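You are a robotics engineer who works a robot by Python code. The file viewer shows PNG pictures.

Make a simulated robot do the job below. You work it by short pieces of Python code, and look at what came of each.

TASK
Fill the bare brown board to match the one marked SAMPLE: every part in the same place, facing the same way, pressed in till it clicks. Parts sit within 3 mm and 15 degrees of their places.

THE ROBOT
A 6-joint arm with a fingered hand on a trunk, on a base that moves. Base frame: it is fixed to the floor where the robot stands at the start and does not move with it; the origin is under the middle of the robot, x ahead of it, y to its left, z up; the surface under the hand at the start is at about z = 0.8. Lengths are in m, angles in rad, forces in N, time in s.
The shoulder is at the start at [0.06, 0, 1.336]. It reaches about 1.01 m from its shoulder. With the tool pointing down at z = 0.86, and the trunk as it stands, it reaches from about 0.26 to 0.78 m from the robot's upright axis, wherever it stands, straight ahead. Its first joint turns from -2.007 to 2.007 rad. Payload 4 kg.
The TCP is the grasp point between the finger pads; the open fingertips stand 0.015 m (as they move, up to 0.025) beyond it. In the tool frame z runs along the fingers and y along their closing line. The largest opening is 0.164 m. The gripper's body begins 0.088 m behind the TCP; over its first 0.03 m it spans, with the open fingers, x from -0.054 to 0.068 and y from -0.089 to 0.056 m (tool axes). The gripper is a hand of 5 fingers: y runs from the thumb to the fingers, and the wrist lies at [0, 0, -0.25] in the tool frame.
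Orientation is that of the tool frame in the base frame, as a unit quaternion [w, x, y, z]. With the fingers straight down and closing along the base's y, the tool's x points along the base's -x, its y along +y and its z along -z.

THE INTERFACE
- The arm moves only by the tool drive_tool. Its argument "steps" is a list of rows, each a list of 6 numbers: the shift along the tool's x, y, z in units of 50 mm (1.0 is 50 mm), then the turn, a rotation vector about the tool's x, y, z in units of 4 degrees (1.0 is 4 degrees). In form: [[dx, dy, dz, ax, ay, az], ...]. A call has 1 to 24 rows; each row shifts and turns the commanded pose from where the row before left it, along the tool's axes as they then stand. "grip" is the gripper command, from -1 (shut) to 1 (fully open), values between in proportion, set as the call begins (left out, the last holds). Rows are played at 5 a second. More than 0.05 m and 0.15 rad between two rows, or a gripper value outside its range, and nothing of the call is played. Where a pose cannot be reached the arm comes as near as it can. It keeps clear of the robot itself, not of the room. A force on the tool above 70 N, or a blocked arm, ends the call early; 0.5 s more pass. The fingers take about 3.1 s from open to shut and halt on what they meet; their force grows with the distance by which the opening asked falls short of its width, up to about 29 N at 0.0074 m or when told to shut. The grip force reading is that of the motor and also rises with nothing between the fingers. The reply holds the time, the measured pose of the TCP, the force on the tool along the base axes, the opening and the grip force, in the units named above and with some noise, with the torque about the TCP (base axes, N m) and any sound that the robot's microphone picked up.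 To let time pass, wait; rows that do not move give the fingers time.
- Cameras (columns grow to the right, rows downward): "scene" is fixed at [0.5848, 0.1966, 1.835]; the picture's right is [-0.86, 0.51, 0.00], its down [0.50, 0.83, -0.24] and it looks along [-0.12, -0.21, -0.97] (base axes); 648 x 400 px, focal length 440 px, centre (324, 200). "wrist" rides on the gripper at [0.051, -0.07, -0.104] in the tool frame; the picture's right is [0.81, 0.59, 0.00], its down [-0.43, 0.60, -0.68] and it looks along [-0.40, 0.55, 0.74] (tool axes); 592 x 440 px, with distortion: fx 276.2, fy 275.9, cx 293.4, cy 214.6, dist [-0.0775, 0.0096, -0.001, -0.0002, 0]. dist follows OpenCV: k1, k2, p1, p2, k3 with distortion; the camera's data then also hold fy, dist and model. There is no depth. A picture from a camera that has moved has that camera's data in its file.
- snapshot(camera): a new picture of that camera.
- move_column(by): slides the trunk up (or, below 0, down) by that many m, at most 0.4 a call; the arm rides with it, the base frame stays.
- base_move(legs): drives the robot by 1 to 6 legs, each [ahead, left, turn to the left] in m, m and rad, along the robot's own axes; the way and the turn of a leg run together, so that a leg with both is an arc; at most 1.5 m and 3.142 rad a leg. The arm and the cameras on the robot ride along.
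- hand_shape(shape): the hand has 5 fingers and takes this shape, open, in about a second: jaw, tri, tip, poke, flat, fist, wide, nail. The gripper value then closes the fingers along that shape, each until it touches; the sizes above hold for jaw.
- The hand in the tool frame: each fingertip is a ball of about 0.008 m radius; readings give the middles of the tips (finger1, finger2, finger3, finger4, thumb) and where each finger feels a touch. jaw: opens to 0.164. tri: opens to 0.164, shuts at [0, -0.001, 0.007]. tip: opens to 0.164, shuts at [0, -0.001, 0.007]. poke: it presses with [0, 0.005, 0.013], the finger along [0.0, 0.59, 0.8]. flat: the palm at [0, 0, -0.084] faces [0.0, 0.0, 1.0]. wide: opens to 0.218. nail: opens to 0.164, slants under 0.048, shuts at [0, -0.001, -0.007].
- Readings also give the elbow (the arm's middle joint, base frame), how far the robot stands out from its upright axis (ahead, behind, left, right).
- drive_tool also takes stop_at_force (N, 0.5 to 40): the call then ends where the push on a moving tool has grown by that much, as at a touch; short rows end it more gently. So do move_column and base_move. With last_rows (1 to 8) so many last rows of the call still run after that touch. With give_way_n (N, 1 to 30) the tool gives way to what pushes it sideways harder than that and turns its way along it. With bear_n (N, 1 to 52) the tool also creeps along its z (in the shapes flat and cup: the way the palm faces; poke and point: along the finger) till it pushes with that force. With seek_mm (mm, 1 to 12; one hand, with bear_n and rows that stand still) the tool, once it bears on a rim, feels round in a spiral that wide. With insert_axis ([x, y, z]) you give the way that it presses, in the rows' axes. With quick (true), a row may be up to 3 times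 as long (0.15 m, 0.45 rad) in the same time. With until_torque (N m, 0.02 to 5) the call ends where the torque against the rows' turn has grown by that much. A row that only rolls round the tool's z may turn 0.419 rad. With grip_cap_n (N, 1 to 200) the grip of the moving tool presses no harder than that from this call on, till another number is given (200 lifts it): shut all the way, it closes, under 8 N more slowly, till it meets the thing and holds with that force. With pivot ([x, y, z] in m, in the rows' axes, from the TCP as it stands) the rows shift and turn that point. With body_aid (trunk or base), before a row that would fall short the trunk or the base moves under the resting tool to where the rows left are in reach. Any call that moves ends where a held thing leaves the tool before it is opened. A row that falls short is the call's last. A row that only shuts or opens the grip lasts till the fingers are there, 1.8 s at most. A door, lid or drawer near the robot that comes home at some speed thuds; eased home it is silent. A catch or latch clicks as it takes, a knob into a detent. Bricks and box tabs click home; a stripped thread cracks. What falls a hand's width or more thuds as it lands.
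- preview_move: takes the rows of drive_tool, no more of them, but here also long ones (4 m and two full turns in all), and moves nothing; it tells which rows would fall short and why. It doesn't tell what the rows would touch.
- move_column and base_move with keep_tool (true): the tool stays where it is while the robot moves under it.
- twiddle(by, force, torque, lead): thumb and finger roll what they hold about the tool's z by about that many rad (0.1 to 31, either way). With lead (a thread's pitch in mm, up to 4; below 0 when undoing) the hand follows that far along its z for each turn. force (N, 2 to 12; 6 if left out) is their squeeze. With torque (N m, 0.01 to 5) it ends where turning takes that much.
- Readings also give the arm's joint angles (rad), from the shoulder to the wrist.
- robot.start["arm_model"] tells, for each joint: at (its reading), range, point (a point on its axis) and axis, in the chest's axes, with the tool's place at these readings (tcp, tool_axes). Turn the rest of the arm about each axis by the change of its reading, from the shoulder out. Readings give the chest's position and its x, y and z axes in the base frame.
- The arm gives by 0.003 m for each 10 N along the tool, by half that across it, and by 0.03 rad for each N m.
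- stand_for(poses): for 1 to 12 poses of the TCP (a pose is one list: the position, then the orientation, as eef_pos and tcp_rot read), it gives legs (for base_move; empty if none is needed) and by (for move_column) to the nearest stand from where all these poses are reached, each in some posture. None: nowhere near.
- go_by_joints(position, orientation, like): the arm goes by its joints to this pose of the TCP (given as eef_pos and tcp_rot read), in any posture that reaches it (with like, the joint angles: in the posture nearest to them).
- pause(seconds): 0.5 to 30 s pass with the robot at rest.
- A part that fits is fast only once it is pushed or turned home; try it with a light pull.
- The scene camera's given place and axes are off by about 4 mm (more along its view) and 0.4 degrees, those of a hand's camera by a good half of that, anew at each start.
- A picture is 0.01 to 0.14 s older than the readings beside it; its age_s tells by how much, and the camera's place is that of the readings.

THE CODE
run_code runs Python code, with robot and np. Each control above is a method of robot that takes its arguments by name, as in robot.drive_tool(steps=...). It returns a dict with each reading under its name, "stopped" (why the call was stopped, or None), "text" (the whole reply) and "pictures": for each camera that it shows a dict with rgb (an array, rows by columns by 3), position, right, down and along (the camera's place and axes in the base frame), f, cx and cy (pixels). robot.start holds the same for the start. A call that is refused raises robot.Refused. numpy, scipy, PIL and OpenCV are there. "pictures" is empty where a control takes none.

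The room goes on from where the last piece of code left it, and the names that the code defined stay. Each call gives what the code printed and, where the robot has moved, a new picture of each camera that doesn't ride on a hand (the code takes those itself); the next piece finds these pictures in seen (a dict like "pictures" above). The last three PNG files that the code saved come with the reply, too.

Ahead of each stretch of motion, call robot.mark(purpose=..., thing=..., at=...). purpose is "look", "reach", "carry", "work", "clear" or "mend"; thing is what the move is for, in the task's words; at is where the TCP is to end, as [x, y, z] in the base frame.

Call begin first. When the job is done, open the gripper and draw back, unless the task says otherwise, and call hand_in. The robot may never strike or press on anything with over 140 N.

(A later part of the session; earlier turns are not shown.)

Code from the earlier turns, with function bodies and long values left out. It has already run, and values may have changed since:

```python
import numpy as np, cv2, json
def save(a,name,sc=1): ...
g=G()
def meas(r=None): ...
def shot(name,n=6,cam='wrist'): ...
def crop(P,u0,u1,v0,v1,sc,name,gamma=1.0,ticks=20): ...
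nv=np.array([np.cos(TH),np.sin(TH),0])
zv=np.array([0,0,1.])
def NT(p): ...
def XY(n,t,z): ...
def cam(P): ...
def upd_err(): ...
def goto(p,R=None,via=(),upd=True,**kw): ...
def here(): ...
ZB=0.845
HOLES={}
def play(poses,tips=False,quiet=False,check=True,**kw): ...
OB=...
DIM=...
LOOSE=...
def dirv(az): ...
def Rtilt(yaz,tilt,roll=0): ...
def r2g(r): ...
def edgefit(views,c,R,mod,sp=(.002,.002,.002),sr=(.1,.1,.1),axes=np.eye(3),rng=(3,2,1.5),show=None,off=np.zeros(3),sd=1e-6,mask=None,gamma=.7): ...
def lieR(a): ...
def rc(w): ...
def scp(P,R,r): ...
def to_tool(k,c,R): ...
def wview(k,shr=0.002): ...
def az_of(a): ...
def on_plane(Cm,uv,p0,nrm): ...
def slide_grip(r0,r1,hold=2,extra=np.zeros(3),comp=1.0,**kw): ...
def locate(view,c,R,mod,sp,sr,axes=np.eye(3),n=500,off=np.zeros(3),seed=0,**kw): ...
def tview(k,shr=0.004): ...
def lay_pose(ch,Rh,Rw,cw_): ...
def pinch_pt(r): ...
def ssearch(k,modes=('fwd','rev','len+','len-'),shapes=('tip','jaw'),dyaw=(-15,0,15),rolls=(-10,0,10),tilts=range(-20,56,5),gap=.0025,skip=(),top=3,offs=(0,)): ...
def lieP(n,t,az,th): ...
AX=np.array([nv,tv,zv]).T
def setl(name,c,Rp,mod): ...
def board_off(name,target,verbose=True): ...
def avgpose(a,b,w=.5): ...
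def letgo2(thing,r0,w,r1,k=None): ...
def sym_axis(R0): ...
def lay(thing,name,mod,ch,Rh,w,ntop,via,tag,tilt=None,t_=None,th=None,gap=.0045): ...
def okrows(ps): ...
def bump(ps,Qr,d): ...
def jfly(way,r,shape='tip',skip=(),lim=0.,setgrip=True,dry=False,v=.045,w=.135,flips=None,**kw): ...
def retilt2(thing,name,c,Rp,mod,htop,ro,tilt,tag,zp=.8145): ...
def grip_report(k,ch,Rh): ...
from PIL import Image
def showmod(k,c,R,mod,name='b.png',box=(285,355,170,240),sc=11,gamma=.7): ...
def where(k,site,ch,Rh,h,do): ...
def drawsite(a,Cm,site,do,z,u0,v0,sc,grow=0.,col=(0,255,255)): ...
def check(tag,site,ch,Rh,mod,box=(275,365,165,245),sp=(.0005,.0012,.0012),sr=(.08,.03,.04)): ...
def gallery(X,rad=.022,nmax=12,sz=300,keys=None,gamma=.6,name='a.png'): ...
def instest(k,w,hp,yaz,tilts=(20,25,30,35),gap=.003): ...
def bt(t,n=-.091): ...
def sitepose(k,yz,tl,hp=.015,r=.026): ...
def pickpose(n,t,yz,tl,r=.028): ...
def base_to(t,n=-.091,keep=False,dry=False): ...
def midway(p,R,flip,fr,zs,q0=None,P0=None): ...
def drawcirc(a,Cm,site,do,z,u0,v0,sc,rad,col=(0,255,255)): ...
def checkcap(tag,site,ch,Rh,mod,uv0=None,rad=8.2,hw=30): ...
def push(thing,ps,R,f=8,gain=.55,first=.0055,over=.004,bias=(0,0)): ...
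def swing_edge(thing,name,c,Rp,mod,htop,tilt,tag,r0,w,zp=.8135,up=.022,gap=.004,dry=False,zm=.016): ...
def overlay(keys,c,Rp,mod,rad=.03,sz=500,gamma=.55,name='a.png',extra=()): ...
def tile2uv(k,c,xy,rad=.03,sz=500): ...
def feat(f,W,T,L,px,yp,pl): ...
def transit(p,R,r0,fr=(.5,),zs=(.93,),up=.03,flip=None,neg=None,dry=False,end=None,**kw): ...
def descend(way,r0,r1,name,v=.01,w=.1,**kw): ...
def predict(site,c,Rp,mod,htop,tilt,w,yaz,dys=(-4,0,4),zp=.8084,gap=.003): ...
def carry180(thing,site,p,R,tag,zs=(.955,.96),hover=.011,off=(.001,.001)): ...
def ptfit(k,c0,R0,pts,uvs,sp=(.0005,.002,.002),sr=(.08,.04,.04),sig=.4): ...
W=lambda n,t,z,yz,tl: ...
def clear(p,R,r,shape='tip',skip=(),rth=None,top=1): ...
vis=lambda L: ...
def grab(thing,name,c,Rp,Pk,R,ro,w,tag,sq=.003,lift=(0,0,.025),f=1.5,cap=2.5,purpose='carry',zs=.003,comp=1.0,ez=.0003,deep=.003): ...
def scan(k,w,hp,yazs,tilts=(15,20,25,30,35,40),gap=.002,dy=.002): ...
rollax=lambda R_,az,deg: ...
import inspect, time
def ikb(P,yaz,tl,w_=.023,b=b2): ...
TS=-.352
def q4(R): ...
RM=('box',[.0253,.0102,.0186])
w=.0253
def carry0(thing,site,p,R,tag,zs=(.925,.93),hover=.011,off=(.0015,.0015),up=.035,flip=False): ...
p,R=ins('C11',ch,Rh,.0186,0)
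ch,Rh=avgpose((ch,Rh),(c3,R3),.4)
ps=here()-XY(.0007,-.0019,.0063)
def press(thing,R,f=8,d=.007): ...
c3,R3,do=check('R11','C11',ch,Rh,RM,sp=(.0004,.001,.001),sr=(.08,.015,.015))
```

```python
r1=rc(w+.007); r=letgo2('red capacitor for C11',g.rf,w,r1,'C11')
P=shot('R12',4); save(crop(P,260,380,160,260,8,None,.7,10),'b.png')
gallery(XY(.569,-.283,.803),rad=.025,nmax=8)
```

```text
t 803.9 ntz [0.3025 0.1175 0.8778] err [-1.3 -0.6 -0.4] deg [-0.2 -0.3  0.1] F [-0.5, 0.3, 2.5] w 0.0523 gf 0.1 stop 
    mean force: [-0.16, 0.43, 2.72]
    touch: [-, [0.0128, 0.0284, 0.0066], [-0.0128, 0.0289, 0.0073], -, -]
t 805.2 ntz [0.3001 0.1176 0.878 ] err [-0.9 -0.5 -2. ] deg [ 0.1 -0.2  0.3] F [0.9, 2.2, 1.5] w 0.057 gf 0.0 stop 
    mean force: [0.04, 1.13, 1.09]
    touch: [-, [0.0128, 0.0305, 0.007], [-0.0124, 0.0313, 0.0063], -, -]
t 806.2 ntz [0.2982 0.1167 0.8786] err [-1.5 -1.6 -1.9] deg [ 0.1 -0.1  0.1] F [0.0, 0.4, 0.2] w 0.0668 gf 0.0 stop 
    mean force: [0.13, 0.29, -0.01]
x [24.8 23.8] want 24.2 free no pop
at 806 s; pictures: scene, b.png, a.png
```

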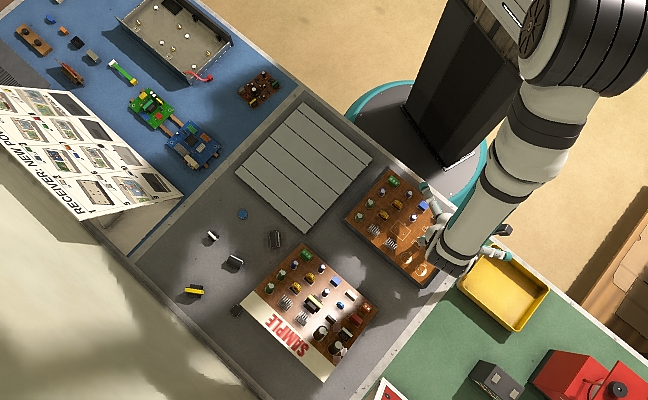

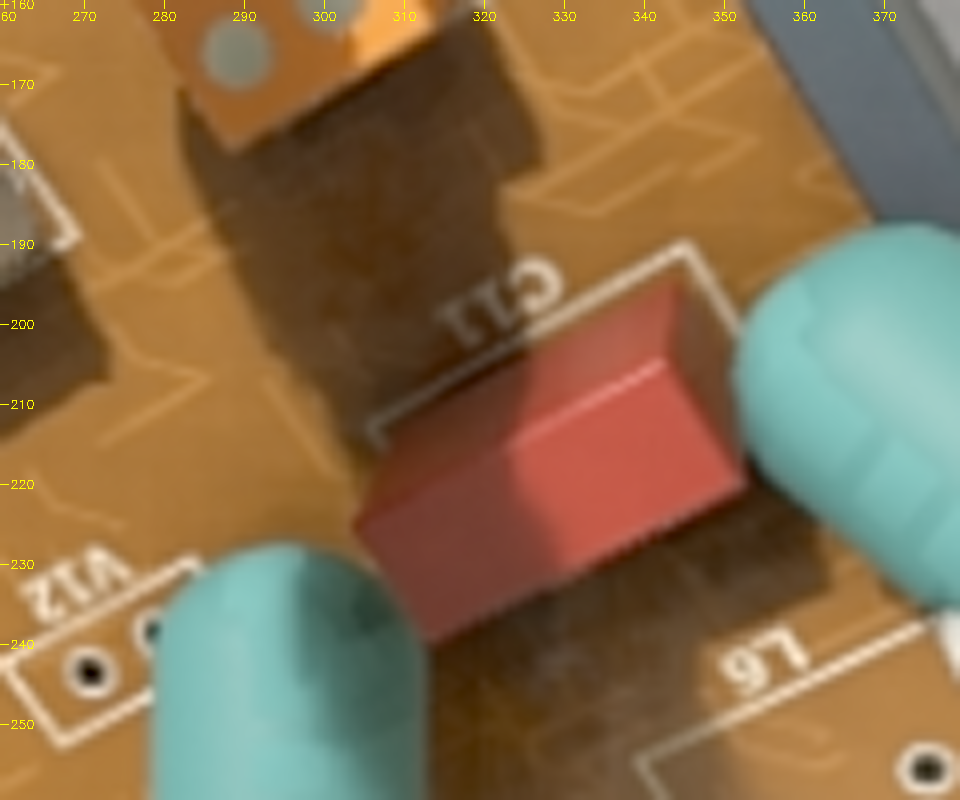

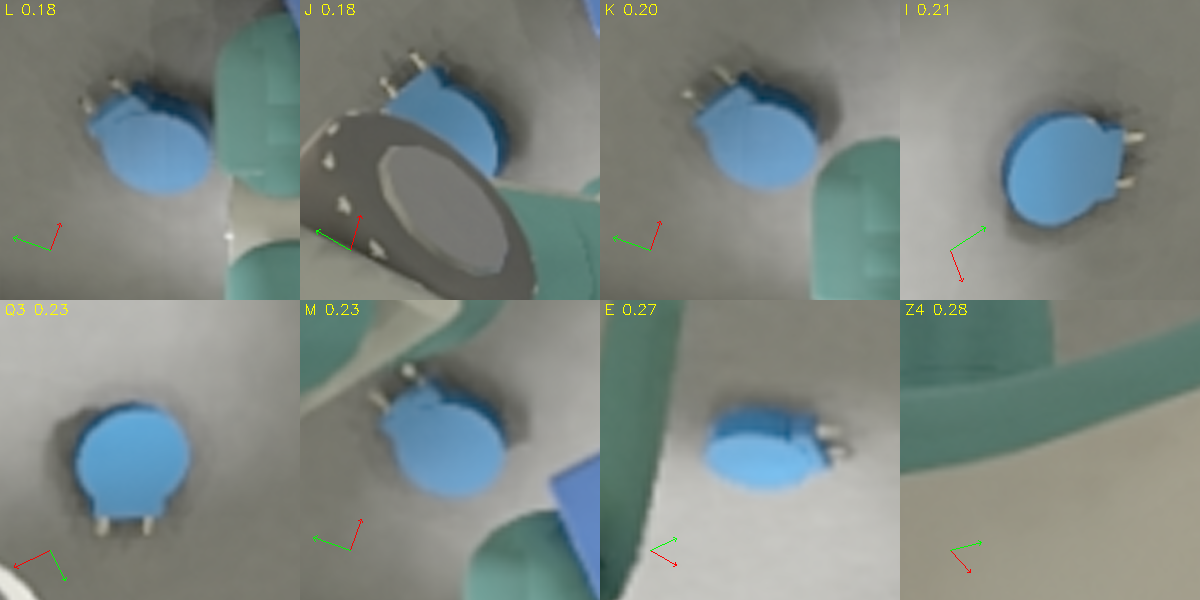

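```python
def mkDM(D=.017,th=.005,h=.0195,nw=.0108): return ('multi',[D,th,h],[(('cyly',[D,th,D]),(0,0,h/2-D/2)),(('box',[nw,th,.005]),(0,0,-h/2+.0025))])
DM=mkDM(); c,Rp=lieP(.569,-.283,57,.005)
c,Rp=locate(wview('Q3'),c,Rp,DM,(.002,.002,.0002),(.003,.003,.1),axes=AX); print(NT(c),az_of(-Rp[:,2]))
ims=[]
for k in('Q3','L','I','E','K','M'):
    c_,R_=edgefit([wview(k)],c,Rp,DM,sp=(.002,.002,.0003),sr=(.003,.003,.02),axes=AX); overlay([k],c_,R_,DM,rad=.018,sz=450,name='t.png'); ims.append(np.array(Image.open('t.png')))
save(np.vstack([np.hstack(ims[:3]),np.hstack(ims[3:])]),'a.png')
k='R12'; Cm=cam(k); do=board_off(k,'V12',False); print([ (NT(on_plane(Cm,np.array(u),XY(0,0,ZB),zv)-do-XY(*HOLES['V12'][:2],ZB))*1e3).round(1) for u in((259.7,242),(267,252.5),(283,229.7))])
```

```text
coarse [3.1 0.5 0. ] [-0.1  0.1  0.5] 30.3
fit d [ 0.5 -0.5  0.1] rot [0.  0.1 6.1] sd [0.1 0.1 0.2] [0.2 0.2 0.9] n 101 rms 0.53 dims [17.   5.  19.5]
[ 0.5726 -0.2829  0.8026] 63.61412303950262
fit d [ 0.1 -0.1  0.2] rot [-0.   0.   0.3] sd [0.1 0.2 0.4] [0.2 0.2 0.7] n 101 rms 0.47 dims [17.   5.  19.5]
fit d [-0.6 -0.1  0.5] rot [0.  0.2 0.8] sd [0.6 0.1 0.7] [0.2 0.3 0.7] n 90 rms 0.6 dims [17.   5.  19.5]
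fit d [0.1 0.5 0.1] rot [-0.  -0.  -3.3] sd [0.2 0.1 0.3] [0.2 0.2 0.8] n 102 rms 0.65 dims [17.   5.  19.5]
fit d [-1.9  2.2 -0.1] rot [-0.1 -0.  -1.5] sd [0.4 0.5 0.3] [0.2 0.2 1.2] n 116 rms 0.54 dims [17.   5.  19.5]
fit d [ 0.5 -0.6  0.1] rot [ 0.   0.1 -0.3] sd [0.3 0.1 0.3] [0.2 0.2 0.7] n 96 rms 0.55 dims [17.   5.  19.5]
fit d [-1.3  1.2  0.3] rot [-0.   0.1 -0.7] sd [0.3 0.1 0.4] [0.2 0.2 1.1] n 84 rms 0.61 dims [17.   5.  19.5]
[array([-4.8, -9.9,  0. ]), array([  4.2, -10.3,   0. ]), array([-4.3, 10. ,  0. ])]
at 806 s; pictures: t.png, a.png
```

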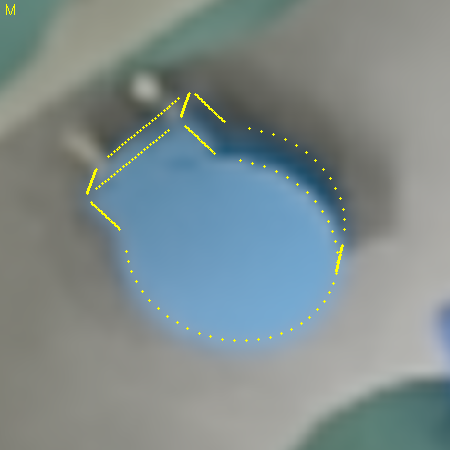

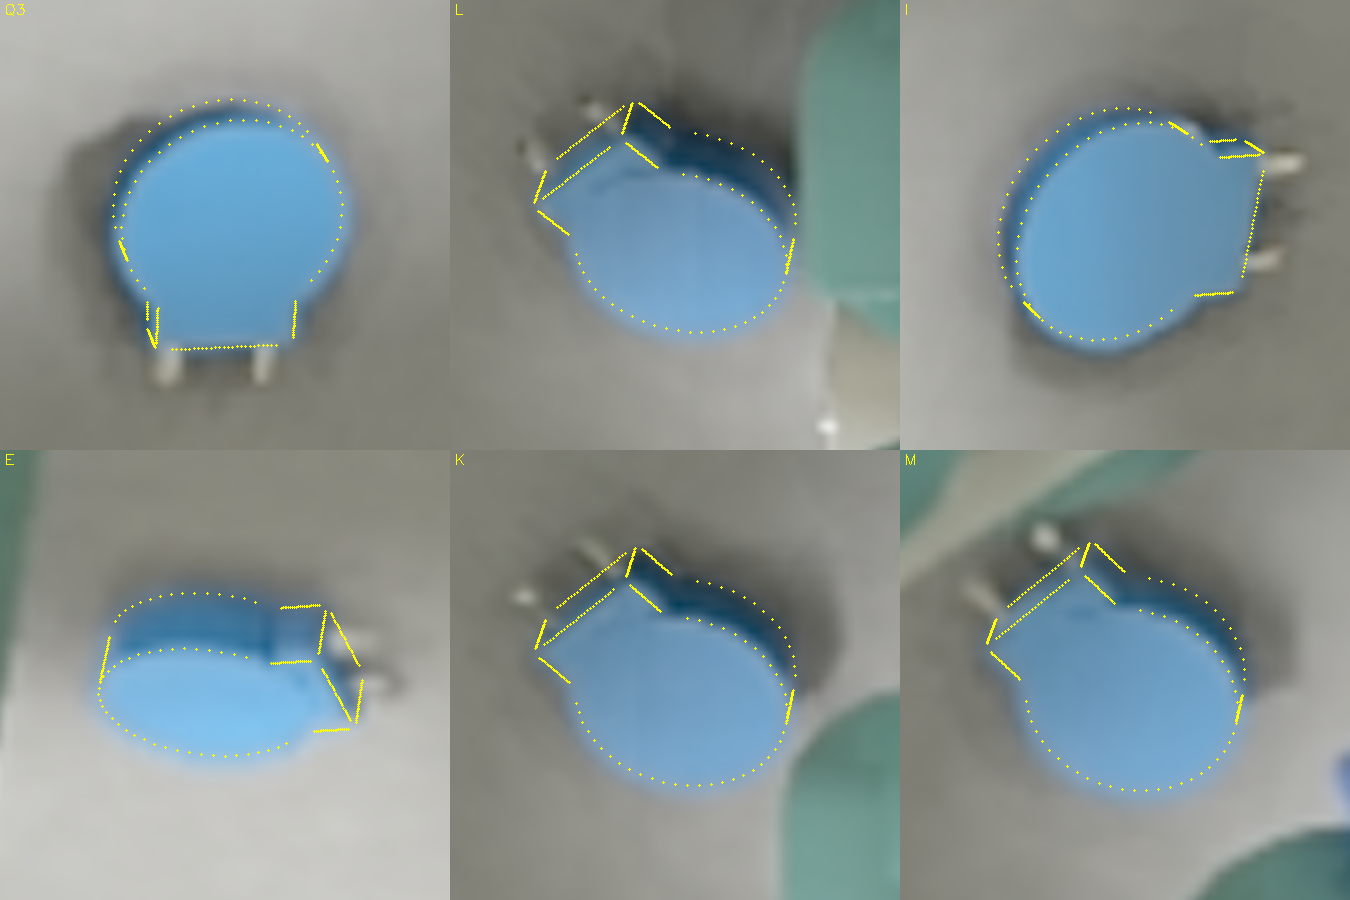

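```python
DM=mkDM(.0176,.006,.0198,.0112); DIM['V12']=(17.6,6,19.8); LOOSE['disc']=('V12',.572,-.2828,63); c,Rp=lieP(.572,-.2828,63,.006); setl('disc',c,Rp,DM)
ssearch('disc',modes=('fwd',),shapes=('tip',),dyaw=(0,),rolls=(0,),top=8)
for tl in(10,20,30,40): 
    R=Rtilt(63,tl); P_=np.r_[c[:2],.808]; print(tl,ikb(P_,63,tl,b=None),clear(scp(P_,R,rc(.0266)),R,rc(.0266),skip=('ldisc','table'),top=3),clear(scp(P_,R,rc(.0176)-.003),R,rc(.0176)-.003,skip=('ldisc','table'),top=3))
scan('V12',.0176,.0125,(-4,0,4),tilts=(20,25,30,35,40),gap=.003,dy=.004)
print({k:(NT(OB[k][0]).round(3),OB[k][2]) for k in OB if k[0]=='l'})
```

```text
disc fwd tip [(0, 0, 0, 0, (2.8, 'table', 'f2')), (0, 0, 5, 0, (2.8, 'table', 'f2')), (0, 0, 10, 0, (2.8, 'table', 'f2')), (0, 0, 15, 0, (2.8, 'table', 'f2')), (0, 0, 20, 0, (2.8, 'table', 'f2')), (0, 0, 25, 0, (2.8, 'table', 'f2')), (0, 0, 30, 0, (2.8, 'table', 'f2')), (0, 0, 35, 0, (2.8, 'table', 'f2'))]
10 [([-0.12, 1.63, 0.84, -0.25, 0.73, -1.09], 0.49), ([-0.12, 1.63, 0.84, 2.89, -0.73, 2.05], -0.03)] [(18.0, 'plate', 'f1'), (18.6, 'card', 'f4'), (20.5, 'ltrS', 'f3')] [(16.5, 'plate', 'f1'), (22.2, 'ltrS', 'f3'), (26.2, 'card', 'f4')]
20 [([-0.18, 1.71, 0.69, -0.42, 0.91, -0.93], 0.34), ([-0.18, 1.71, 0.69, 2.72, -0.91, 2.21], 0.14)] [(16.6, 'ltrS', 'f3'), (23.9, 'card', 'f4'), (26.9, 'lbk1', 'f2')] [(19.5, 'ltrS', 'f3'), (25.3, 'lbk1', 'f2'), (25.4, 'plate', 'f1')]
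30 [([-0.24, 1.91, 0.33, -0.52, 1.18, -0.89], -0.02), ([-0.24, 1.91, 0.33, 2.62, -1.18, 2.25], -0.02)] [(14.4, 'ltrS', 'f3'), (18.6, 'lbk1', 'f2'), (30.8, 'card', 'f4')] [(18.6, 'lbk1', 'f2'), (18.6, 'ltrS', 'f3'), (33.1, 'plate', 'f1')]
40 [None, None] [(12.7, 'lbk1', 'f2'), (14.4, 'ltrS', 'f3'), (30.2, 'lbk2', 'f3')] [(13.9, 'lbk1', 'f2'), (19.0, 'ltrS', 'f3'), (29.9, 'lbk2', 'f3')]
-4   1.8 C11/f2   1.8 C11/f2   1.8 C11/f2   1.8 C11/f2   1.8 C11/f2
0   1.0 C11/f2   1.1 C11/f2   1.3 C11/f2   1.4 C11/f2   1.5 C11/f2
4   0.1 C11/f2   0.2 C11/f2   0.2 C11/f2   0.3 C11/f2   0.3 C11/f2
{'ldisc': (array([ 0.572, -0.283,  0.803]), array([0.0088, 0.003 , 0.0099])), 'lbk1': (array([ 0.565, -0.183,  0.811]), array([0.0175, 0.011 , 0.011 ])), 'lbk2': (array([ 0.664, -0.216,  0.811]), array([0.0175, 0.011 , 0.011 ])), 'lrect': (array([ 0.742, -0.137,  0.803]), array([0.009 , 0.011 , 0.0027])), 'ltrS': (array([ 0.653, -0.292,  0.814]), array([0.011 , 0.0125, 0.0135])), 'ltrB': (array([ 0.772, -0.24 ,  0.817]), array([0.014, 0.019, 0.018]))}
at 806 s; pictures: none, as the robot has not moved
```

```python
w=.0176; ro=rc(w+.009); cd=c+Rp[:,2]*.0011; Pk=np.r_[cd[:2],.808]; R=Rtilt(63,16)
robot.mark(purpose='reach',thing='blue disc for V12',at=list(scp(Pk,R,ro)))
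ph=scp(Pk+[0,0,.05],R,ro); p0=here()+[0,0,.025]
wm,fm=midway(ph,R,False,(.25,.55,.8),(.915,.92,.90))
way=[(p0,g.R)]+wm+[(ph,R),(scp(Pk+[0,0,.014],R,ro),R)]; g.r0=r1
try: r=jfly(way,ro,flips=[False]+fm+[False,False],w=.147,skip=('ldisc',))
finally: g.r0=None
print('POP' if 'pop' in r['text'] else 'no pop')
P=shot('V1',6); c,Rp=locate(wview('V1'),c,Rp,DM,(.0015,.0015,.0003),(.003,.003,.04),axes=AX,show='b.png'); print(NT(c),az_of(-Rp[:,2]),NT(pinch_pt(ro)))
save(P['avg'].clip(0,255).astype(np.uint8),'a.png')
```

```text
[-0.61  1.15  0.    1.62  0.19  0.73 -0.08]
[-0.38  1.18  0.    1.5  -0.04  0.76 -0.44]
[-0.24  1.3   0.    1.27 -0.22  0.78 -0.74]
clearance 6.5 ('bC11', 'f3') 0 / 15
t 809.7 ntz [ 0.5611 -0.3074  0.8383] err [1.5 0.2 1.5] deg [-0.1  0.   0.2] F [-0.3, -1.0, 0.2] w 0.0568 gf 0.1 stop 
no pop
coarse [ 0.4 -0.1 -0. ] [ 0.  -0.   0.1] 26.3
fit d [ 0.1  0.1 -0.3] rot [-0.   0.  -0.4] sd [0.2 0.1 0.5] [0.2 0.2 1. ] n 57 rms 0.46 dims [17.6  6.  19.8]
[ 0.5724 -0.2827  0.8027] 62.73307760243821 [ 0.573  -0.2841  0.8235]
at 810 s; pictures: scene, b.png, a.png
```

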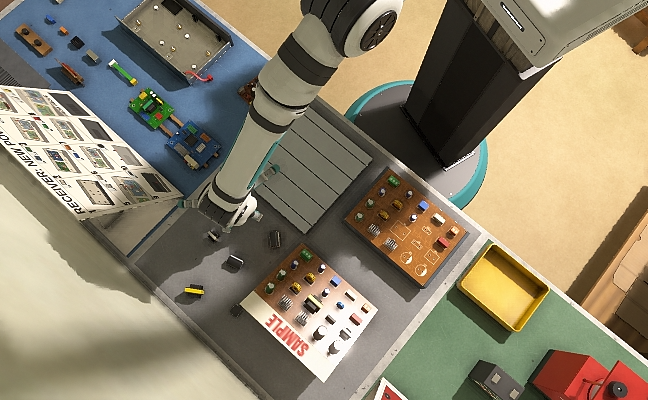

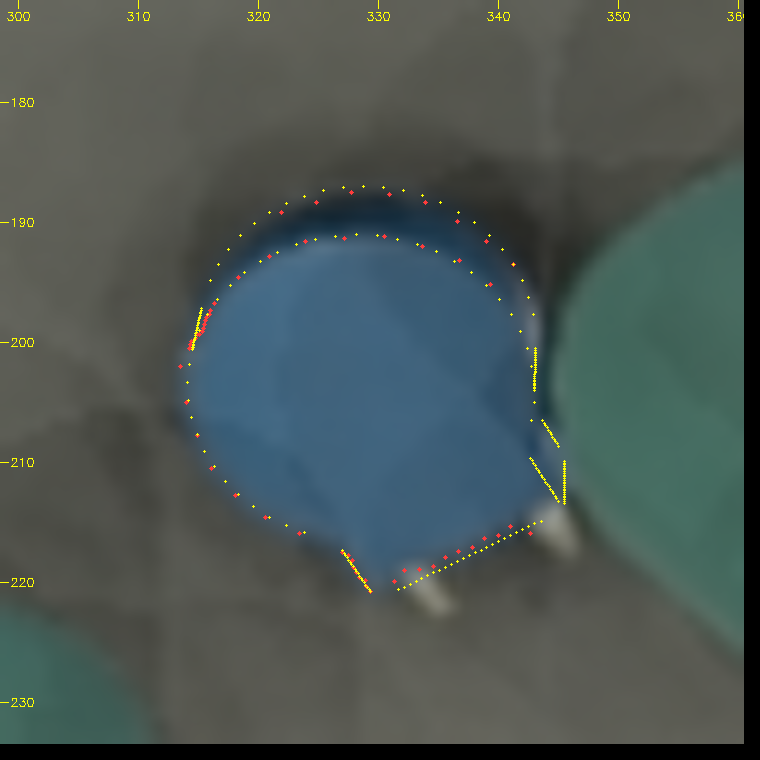

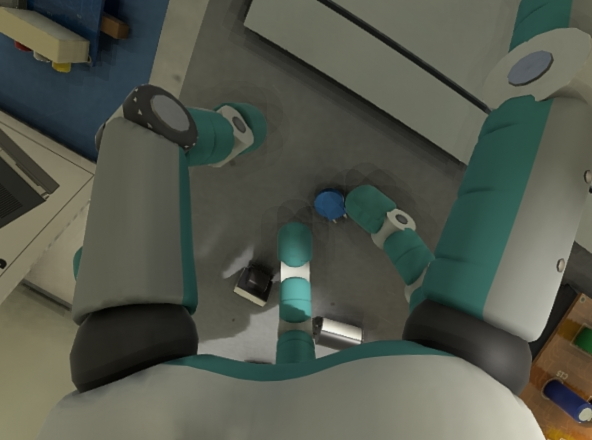

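```python
DM=mkDM(.0175,.006,.0195,.0112); c=np.r_[c[:2],.803]; cd=c+Rp[:,2]*.001; Pk=np.r_[cd[:2],.8075]; R=Rtilt(az_of(-Rp[:,2]),16)
ch,Rh=grab('blue disc for V12','disc',c,Rp,Pk,R,ro,w,'V2',sq=.0033,cap=18,ez=0,f=2,lift=(0,0,.012))
c3,R3=locate(tview('V2b'),ch,Rh,DM,(.0005,.0015,.0015),(.08,.03,.06),show='b.png'); grip_report('V2b',c3,R3); print([NT((g.R@R3)[:,i]).round(3) for i in range(3)])
```

```text
t 810.9 ntz [ 0.5583 -0.3065  0.8245] err [-1.7 -0.1 -0.8] deg [-0.  -0.   0.2] F [0.4, -0.2, 0.3] w 0.0568 gf 0.1 stop 
t 812.2 ntz [ 0.562  -0.3023  0.8229] err [-0.3  0.1 -1. ] deg [-0.1  0.1 -0. ] F [-0.5, 0.5, 0.3] w 0.0428 gf 0.0 stop 
    mean force: [0.2, -0.12, 0.12]
t 813.5 ntz [ 0.562  -0.3015  0.8224] err [-0.2  0.7 -0.5] deg [-0.   0.  -0.2] F [0.1, 0.6, 1.1] w 0.0443 gf 0.1 stop stopped in row 4: the force on the tool changed by as much a
    touch: [-, [0.0133, 0.0257, 0.016], -, -, -]
pinch pt [ 0.5717 -0.2827  0.809 ] want [ 0.572  -0.2836  0.8075]
t 814.5 ntz [ 0.5661 -0.2986  0.821 ] err [ 2.4  0.6 -0.4] deg [-0.1  0.  -0.2] F [0.3, -0.1, -0.3] w 0.0318 gf 0.0 stop 
    mean force: [0.09, -0.08, -0.06]
t 815.6 ntz [ 0.5641 -0.2987  0.8345] err [ 0.5 -0.2  1.1] deg [-0.1  0.  -0.2] F [0.1, 0.1, 0.4] w 0.0341 gf 0.1 stop 
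[[0.0154, 0.0209, 0.006], [-0.0155, 0.0209, 0.0061]] [-0.0005, -0.0248, 0.007]
coarse [-0.2 -0.9 -0.5] [-5.3  1.6  0.5] 9.0
fit d [ 0.2  0.2 -0.1] rot [1.6 0.3 2.3] sd [0.4 0.6 0.9] [2.8 1.5 2. ] n 26 rms 0.44 dims [17.5  6.  19.5]
balls in part frame (mm) [[-14.0, 5.4, -1.6], [16.9, 5.7, -3.2]]
[array([ 0.863, -0.504, -0.018]), array([-0.018, -0.066,  0.998]), array([-0.504, -0.861, -0.066])]
at 816 s; pictures: scene, a.png, b.png
```

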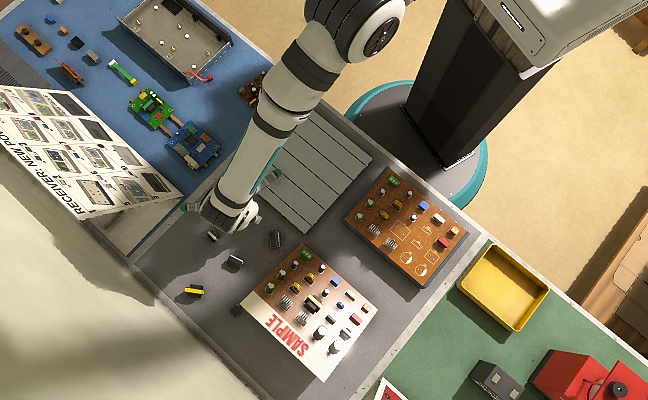

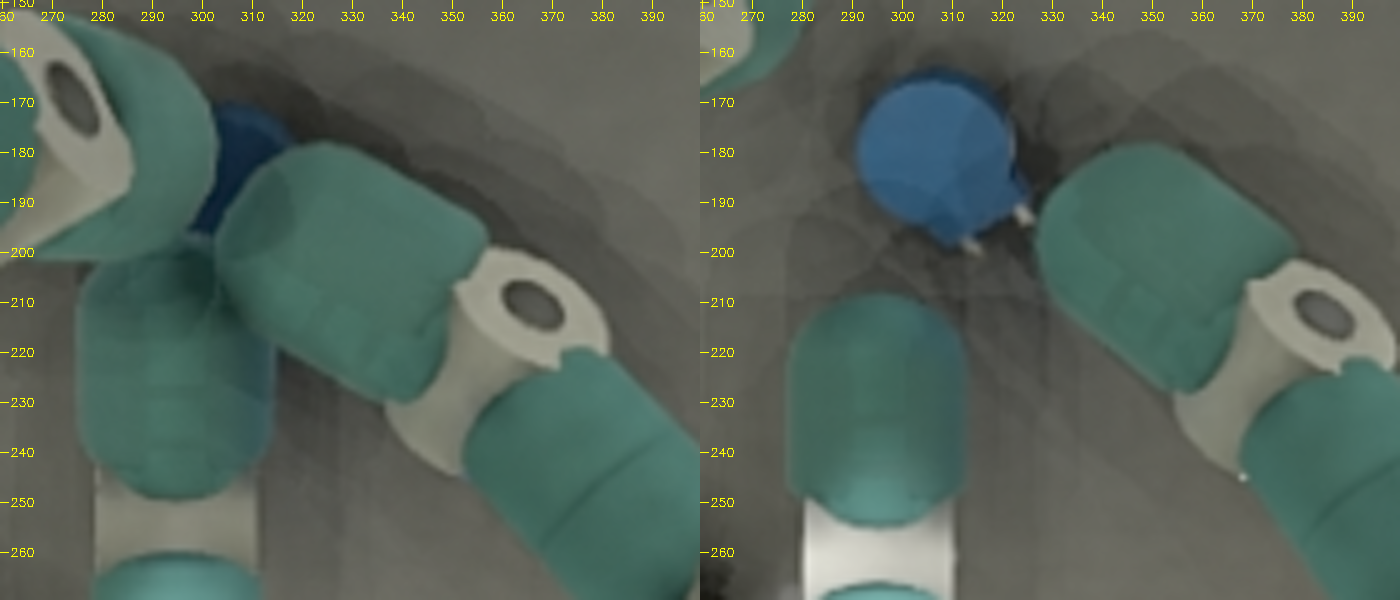

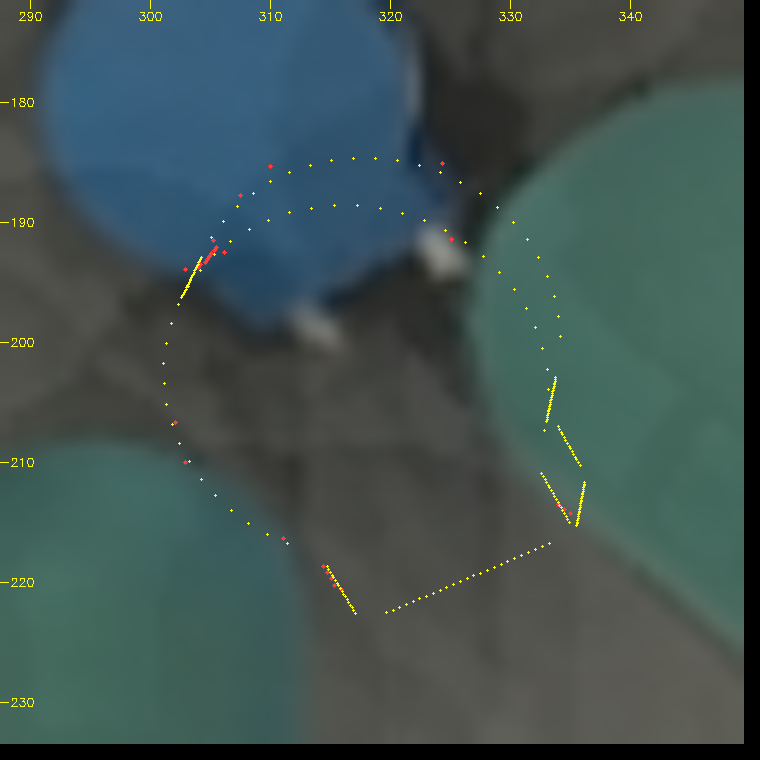

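```python
X=on_plane(cam('V2b'),np.array([306.5,181.5]),XY(0,0,.806),zv); print(NT(X))
c,Rp=locate(wview('V2b'),np.r_[X[:2],.803]+dirv(63)*.001,lieR(dirv(63)),DM,(.0015,.0015,.0003),(.003,.003,.08),axes=AX,show='b.png'); print(NT(c),az_of(-Rp[:,2]),NT(pinch_pt(g.rl))); setl('disc',c,Rp,DM)
print(g.pics['V2a']['r']['fingertips'],g.pics['V2a']['r']['text'][-400:])
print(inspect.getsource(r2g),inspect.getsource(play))
```

```text
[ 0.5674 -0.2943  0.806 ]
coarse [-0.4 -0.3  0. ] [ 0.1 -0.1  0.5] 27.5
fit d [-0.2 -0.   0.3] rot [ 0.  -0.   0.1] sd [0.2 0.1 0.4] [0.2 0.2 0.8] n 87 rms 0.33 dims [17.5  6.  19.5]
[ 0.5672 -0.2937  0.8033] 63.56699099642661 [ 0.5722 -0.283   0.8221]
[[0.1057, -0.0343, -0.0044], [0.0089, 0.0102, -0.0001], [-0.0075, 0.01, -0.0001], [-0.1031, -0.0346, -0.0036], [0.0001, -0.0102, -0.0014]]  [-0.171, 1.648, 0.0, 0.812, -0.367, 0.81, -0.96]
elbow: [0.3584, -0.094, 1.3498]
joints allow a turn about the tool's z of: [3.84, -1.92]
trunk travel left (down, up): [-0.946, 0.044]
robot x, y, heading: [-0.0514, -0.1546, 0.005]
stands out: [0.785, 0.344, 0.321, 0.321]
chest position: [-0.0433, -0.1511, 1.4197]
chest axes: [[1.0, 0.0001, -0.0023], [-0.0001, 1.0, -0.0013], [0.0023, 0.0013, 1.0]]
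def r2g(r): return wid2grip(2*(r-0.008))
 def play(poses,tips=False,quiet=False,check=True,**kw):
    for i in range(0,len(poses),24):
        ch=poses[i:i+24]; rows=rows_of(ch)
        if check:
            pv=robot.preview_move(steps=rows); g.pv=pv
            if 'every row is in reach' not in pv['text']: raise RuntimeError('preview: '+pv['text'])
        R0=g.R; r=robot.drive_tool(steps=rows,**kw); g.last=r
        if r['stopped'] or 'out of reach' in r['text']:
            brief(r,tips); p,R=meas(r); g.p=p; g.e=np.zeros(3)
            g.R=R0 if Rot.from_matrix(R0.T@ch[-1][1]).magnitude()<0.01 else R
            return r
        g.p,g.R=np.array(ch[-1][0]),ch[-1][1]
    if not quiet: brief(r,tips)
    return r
at 816 s; pictures: b.png
```

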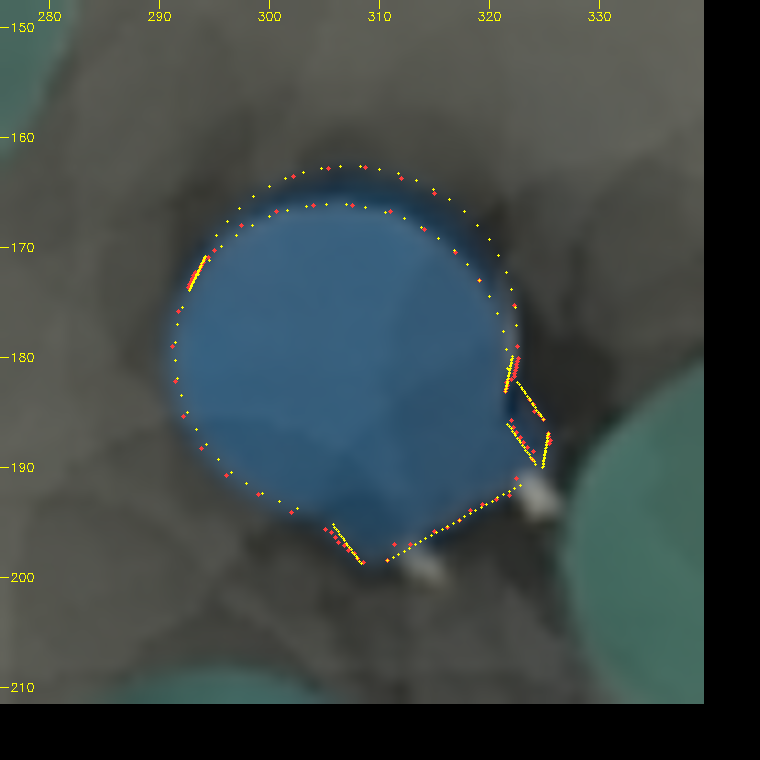

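```python
c=np.r_[c[:2],.803]; cd=c+Rp[:,2]*.001; Pk=np.r_[cd[:2],.8075]; R=Rtilt(az_of(-Rp[:,2]),16); ro=rc(w+.007)
robot.mark(purpose='mend',thing='blue disc for V12',at=list(scp(Pk,R,rc(w))))
r=descend([(scp(Pk+[0,0,.010],R,ro),R)],g.rl,ro,'disc',v=.006,grip_cap_n=2.5)
r1=rc(w)+.0012
r=goto(scp(Pk+[0,0,.003],R,ro),R,v=.004)
r=slide_grip(ro,r1,hold=2,extra=Pk+[0,0,.003]-pinch_pt(ro)); upd_err()
r=goto(scp(Pk-[0,0,.003],R,r1),R,v=.0015,stop_at_force=2.5,upd=False); g.R=R
P=shot('V3',6); c3,R3=locate(wview('V3'),c,Rp,DM,(.001,.001,.0006),(.003,.003,.03),axes=AX,show='b.png'); ct,Rt=to_tool('V3',c3,R3); grip_report('V3',ct,Rt); print(NT(c3),(((np.array([0,.809*r1,.007])-ct)@Rt)*1e3).round(1))
```

```text
clearance 10.5 ('table', 'f2') 4 / 5
t 816.8 ntz [ 0.5569 -0.3161  0.8303] err [ 0.9  1.2 -1.6] deg [-0.1  0.1 -0.1] F [0.5, 0.3, -0.4] w 0.0519 gf 0.1 stop 
t 817.6 ntz [ 0.5554 -0.3172  0.8267] err [-0.2 -0.3  1.8] deg [-0.3  0.1 -0.1] F [-0.7, 0.1, 0.7] w 0.0519 gf 0.1 stop 
t 818.6 ntz [ 0.5569 -0.3145  0.823 ] err [-0.1 -1.  -0.9] deg [-0.3  0.1 -0.1] F [0.5, 0.0, -0.1] w 0.0452 gf 0.0 stop 
    mean force: [0.24, -0.11, 0.41]
t 819.9 ntz [ 0.5565 -0.3143  0.8212] err [-0.5  0.1 -1.8] deg [-0.2 -0.1 -0.2] F [0.2, -0.1, 1.0] w 0.0453 gf 0.0 stop stopped in row 4: the force on the tool changed by as much a
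    touch: [-, -, [-0.0129, 0.0249, 0.0157], -, -]
coarse [-0.8 -0.5 -0.2] [ 0.1  0.1 -0.6] 25.6
fit d [ 0.6 -0.2 -0.9] rot [-0.   0.  -0.1] sd [0.4 0.1 0.6] [0.2 0.2 0.8] n 70 rms 0.38 dims [17.5  6.  19.5]
balls in part frame (mm) [[-18.7, 6.2, 1.2], [16.6, 6.6, 0.6]]
[ 0.567  -0.2944  0.802 ] [-0.6  5.9  1.3]
at 820 s; pictures: scene, b.png
```

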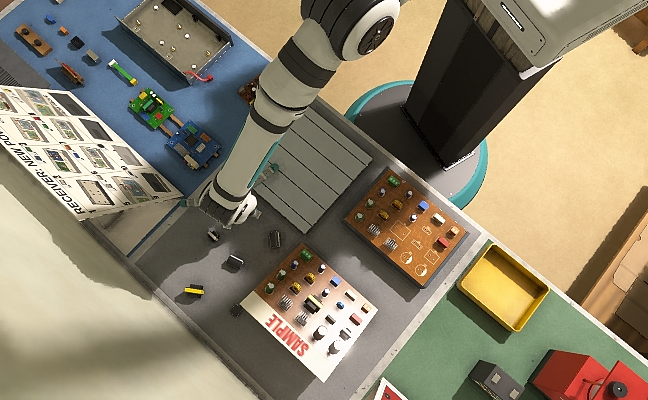

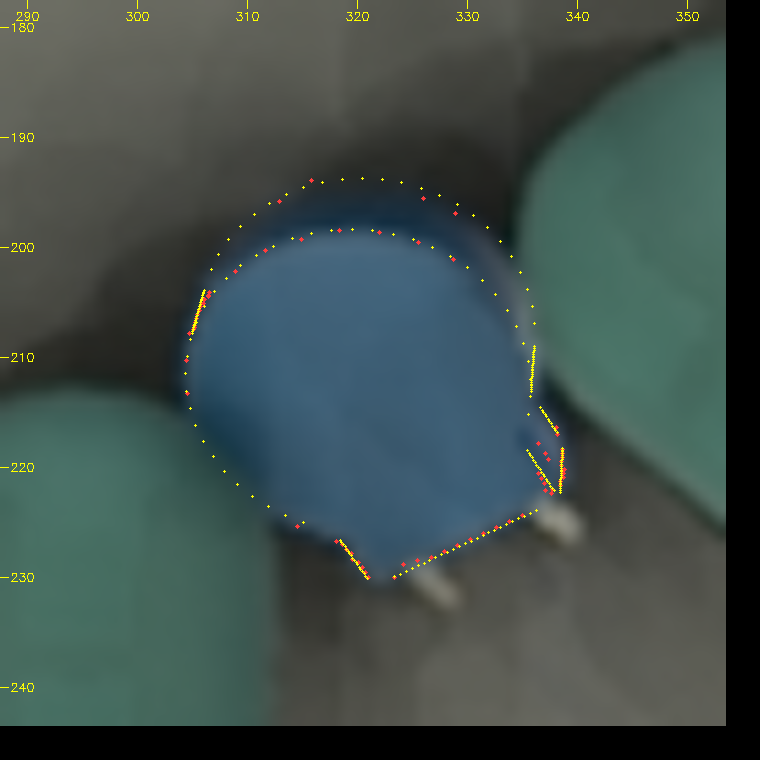

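```python
g.rl=rc(w)-.0028
r=slide_grip(r1,g.rl,hold=3,extra=np.array([0,0,0.]),comp=.9,grip_cap_n=2.5); print(r['fingertips'][1:3],r['fingertips'][4])
P=shot('V4',4); save(crop(P,270,380,160,260,8,None,.7,10),'a.png')
```

```text
t 821.1 ntz [ 0.558  -0.3114  0.8203] err [ 0.2  0.4 -0.1] deg [-0.3  0.1 -0.1] F [0.0, 0.6, -0.1] w 0.0379 gf 2.3 stop 
    mean force: [0.06, 0.08, 0.67]
    touch: [-, [0.0094, 0.0223, 0.0095], [-0.0088, 0.0218, 0.0089], -, -]
[[0.0159, 0.0214, 0.0062], [-0.015, 0.0209, 0.0061]] [-0.0003, -0.0246, 0.0047]
at 821 s; pictures: scene, a.png
```

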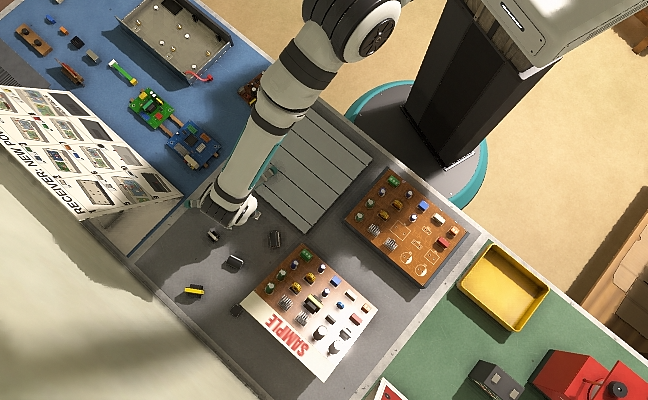

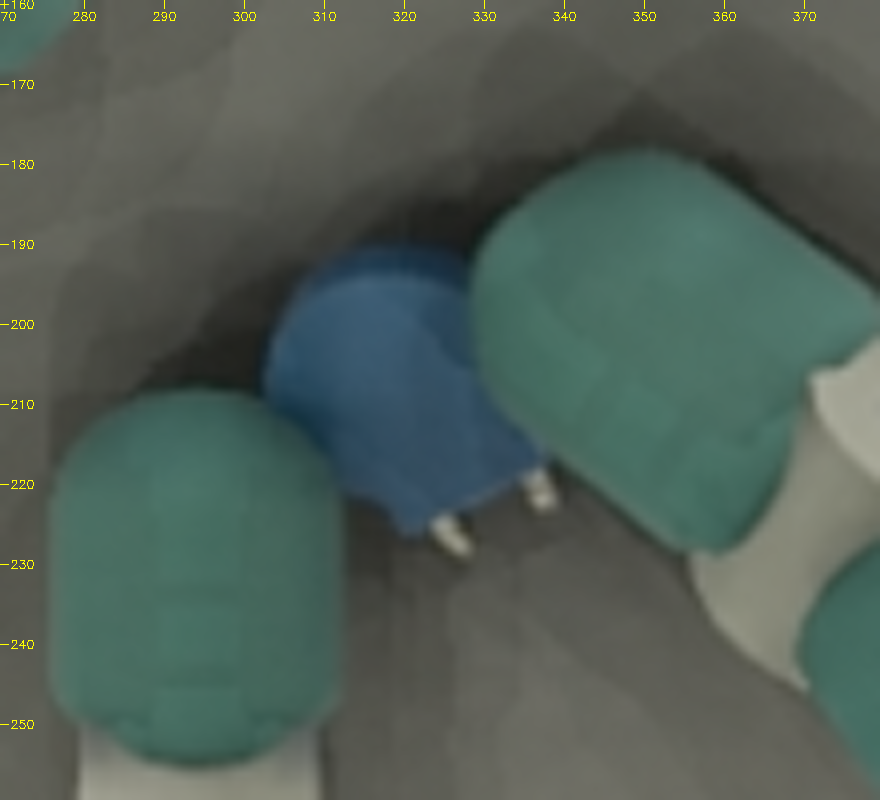

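```python
robot.mark(purpose='carry',thing='blue disc for V12',at=list(here()+[0,0,.008]))
r=goto(here()+[0,0,.008],v=.003); print(r['fingertips'][1:3],r['fingertips'][4])
P=shot('V5',6); save(crop(P,270,380,160,260,8,None,.7,10),'a.png')
ch,Rh=locate(tview('V5'),ct+[0,-.003,0],Rt,DM,(.0005,.0015,.0015),(.1,.03,.06),show='b.png'); grip_report('V5',ch,Rh); print([NT((g.R@Rh)[:,i]).round(3) for i in range(3)])
```

```text
t 822.5 ntz [ 0.5578 -0.312   0.8282] err [ 0.2 -0.2 -0.2] deg [-0.3  0.1 -0.1] F [-0.5, 0.2, 0.0] w 0.038 gf 2.3 stop 
    touch: [-, [0.0086, 0.0223, 0.0096], [-0.0095, 0.0217, 0.0089], -, -]
[[0.0159, 0.0214, 0.0062], [-0.015, 0.0209, 0.0061]] [-0.0003, -0.0246, 0.0047]
coarse [0.5 0.9 1.3] [-1.6 -1.3 -2.5] 23.7
fit d [-0.2 -0.1  0.1] rot [ 0.7 -2.1  0.1] sd [0.3 0.5 0.6] [1.5 1.6 1.3] n 62 rms 0.4 dims [17.5  6.  19.5]
balls in part frame (mm) [[-15.8, 8.9, 0.2], [15.0, 7.8, 2.1]]
[array([ 0.914, -0.404,  0.045]), array([-0.048,  0.003,  0.999]), array([-0.404, -0.915, -0.017])]
at 823 s; pictures: scene, a.png, b.png
```

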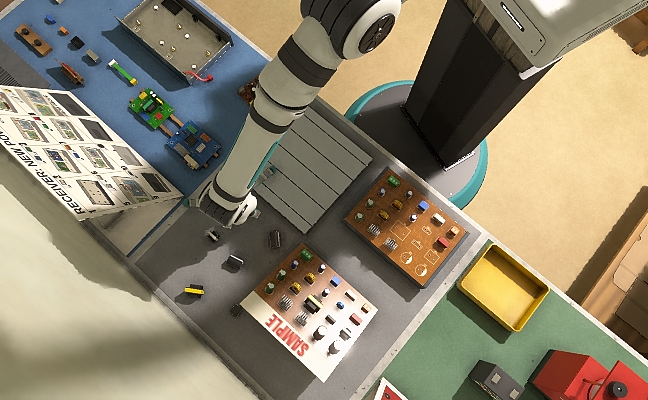

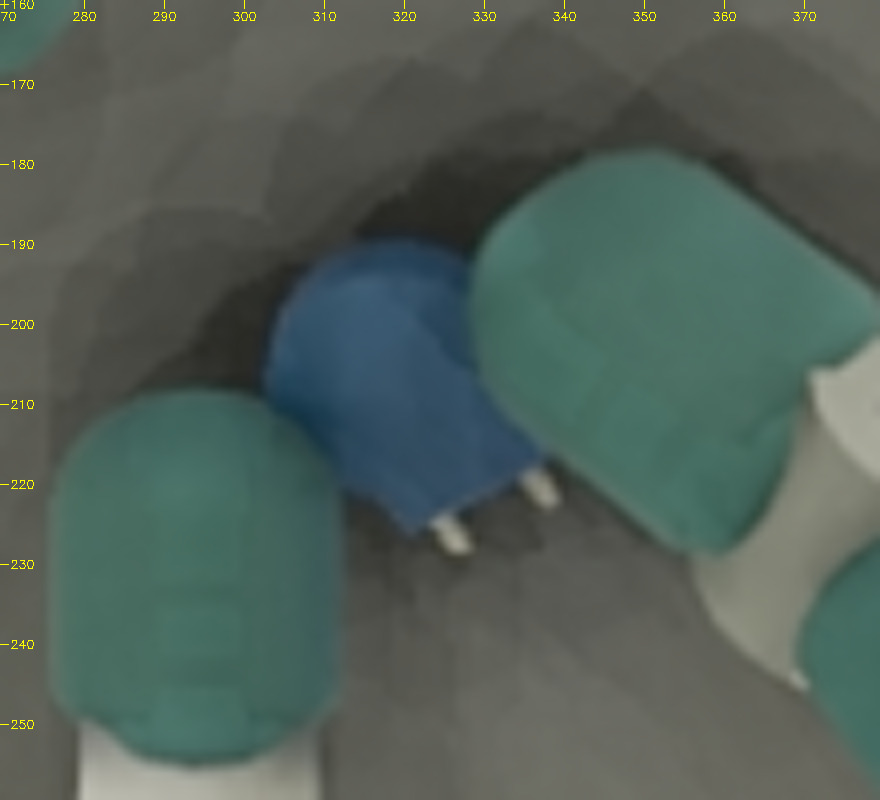

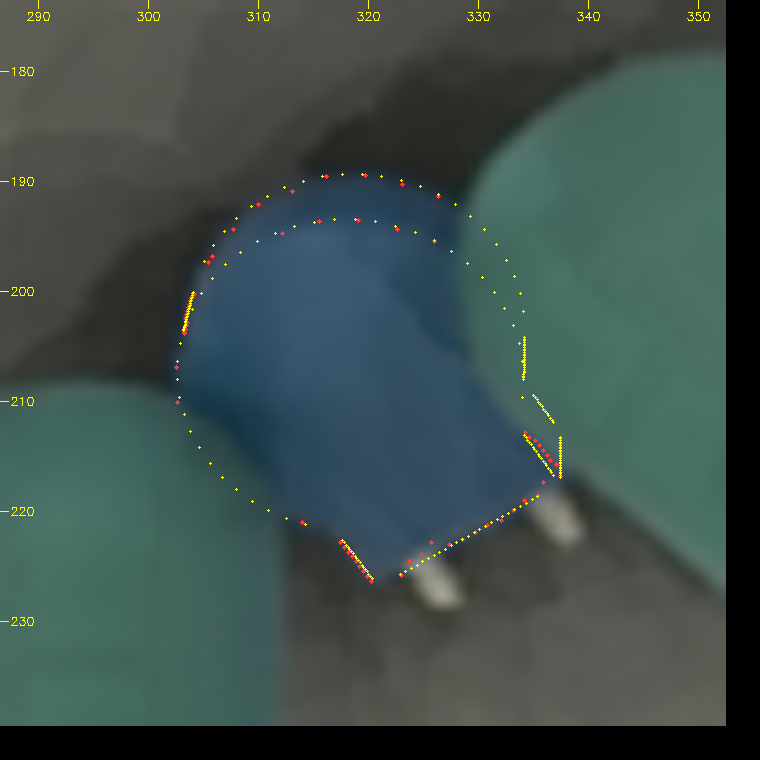

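```python
ch=ch+Rh[:,1]*.0017   # touches put the disc 1.7 mm nearer the fingertips than the picture fit
cw=XY(.2095+.00975,TS,.803); pl,Rl=lay_pose(ch,Rh,lieR(nv),cw); Rl=Rtilt(az_of(Rl[:,1]),17)
wm,fm=midway(pl+[0,0,.025],Rl,False,(.1,.4,.75),(.836,.842,.842))
c,Rp,ro=lay('blue disc for V12','disc',DM,ch,Rh,w,.2095,wm,'V6',tilt=17,gap=.004)
```

```text
[-0.13  1.52  0.    1.03 -0.4   0.76 -0.89]
[-0.05  1.36  0.    1.43 -0.47  0.59 -0.57]
[ 0.1   1.26  0.    1.76 -0.55  0.41 -0.2 ]
lay yaz -1.9 tilt 17.1 roll 2.5
clearance 7.5 ('table', 'f2') 10 / 11
t 825.7 ntz [ 0.1998 -0.3496  0.8281] err [-0.4  1.6  0.8] deg [ 0.1 -0.1 -0.3] F [-0.2, 0.8, 0.5] w 0.038 gf 2.5 stop 
t 827.1 ntz [ 0.199  -0.3508  0.8205] err [-0.4 -1.4 -7.6] deg [ 0.1 -0.1 -0.3] F [-0.3, 0.8, 0.8] w 0.0375 gf 1.9 stop stopped in row 5: the force on the tool changed by as much a
    touch: [-, [0.0097, 0.0202, 0.0091], [-0.0093, 0.0216, 0.0089], -, -]
vs plan [-0.7  0.4 -1.8]
t 828.4 ntz [ 0.1948 -0.3507  0.8227] err [-0.  -0.1 -0.1] deg [ 0.1 -0.1 -0.3] F [-1.2, 0.6, -0.2] w 0.0454 gf 0.1 stop 
    mean force: [0.02, -0.08, -0.02]
t 829.2 ntz [ 0.192  -0.3503  0.8238] err [0.3 0.4 0. ] deg [ 0.1 -0.1 -0.3] F [1.1, -0.6, 0.1] w 0.0552 gf 0.0 stop 
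    mean force: [-0.32, -0.47, -0.1]
x of f2,f3 [ 20.6 -20.5] free
coarse [-1.1  0.5 -0.2] [-0.1  0.2 -1.2] 27.1
fit d [-0.1 -0.4 -0.3] rot [-0.1  0.  -0.8] sd [0.3 0.2 0.6] [0.3 0.3 0.8] n 87 rms 0.44 dims [17.5  6.  19.5]
[ 0.2178 -0.3512  0.8025] -1.9735938830871604
at 829 s; pictures: scene, a.png, b.png
```

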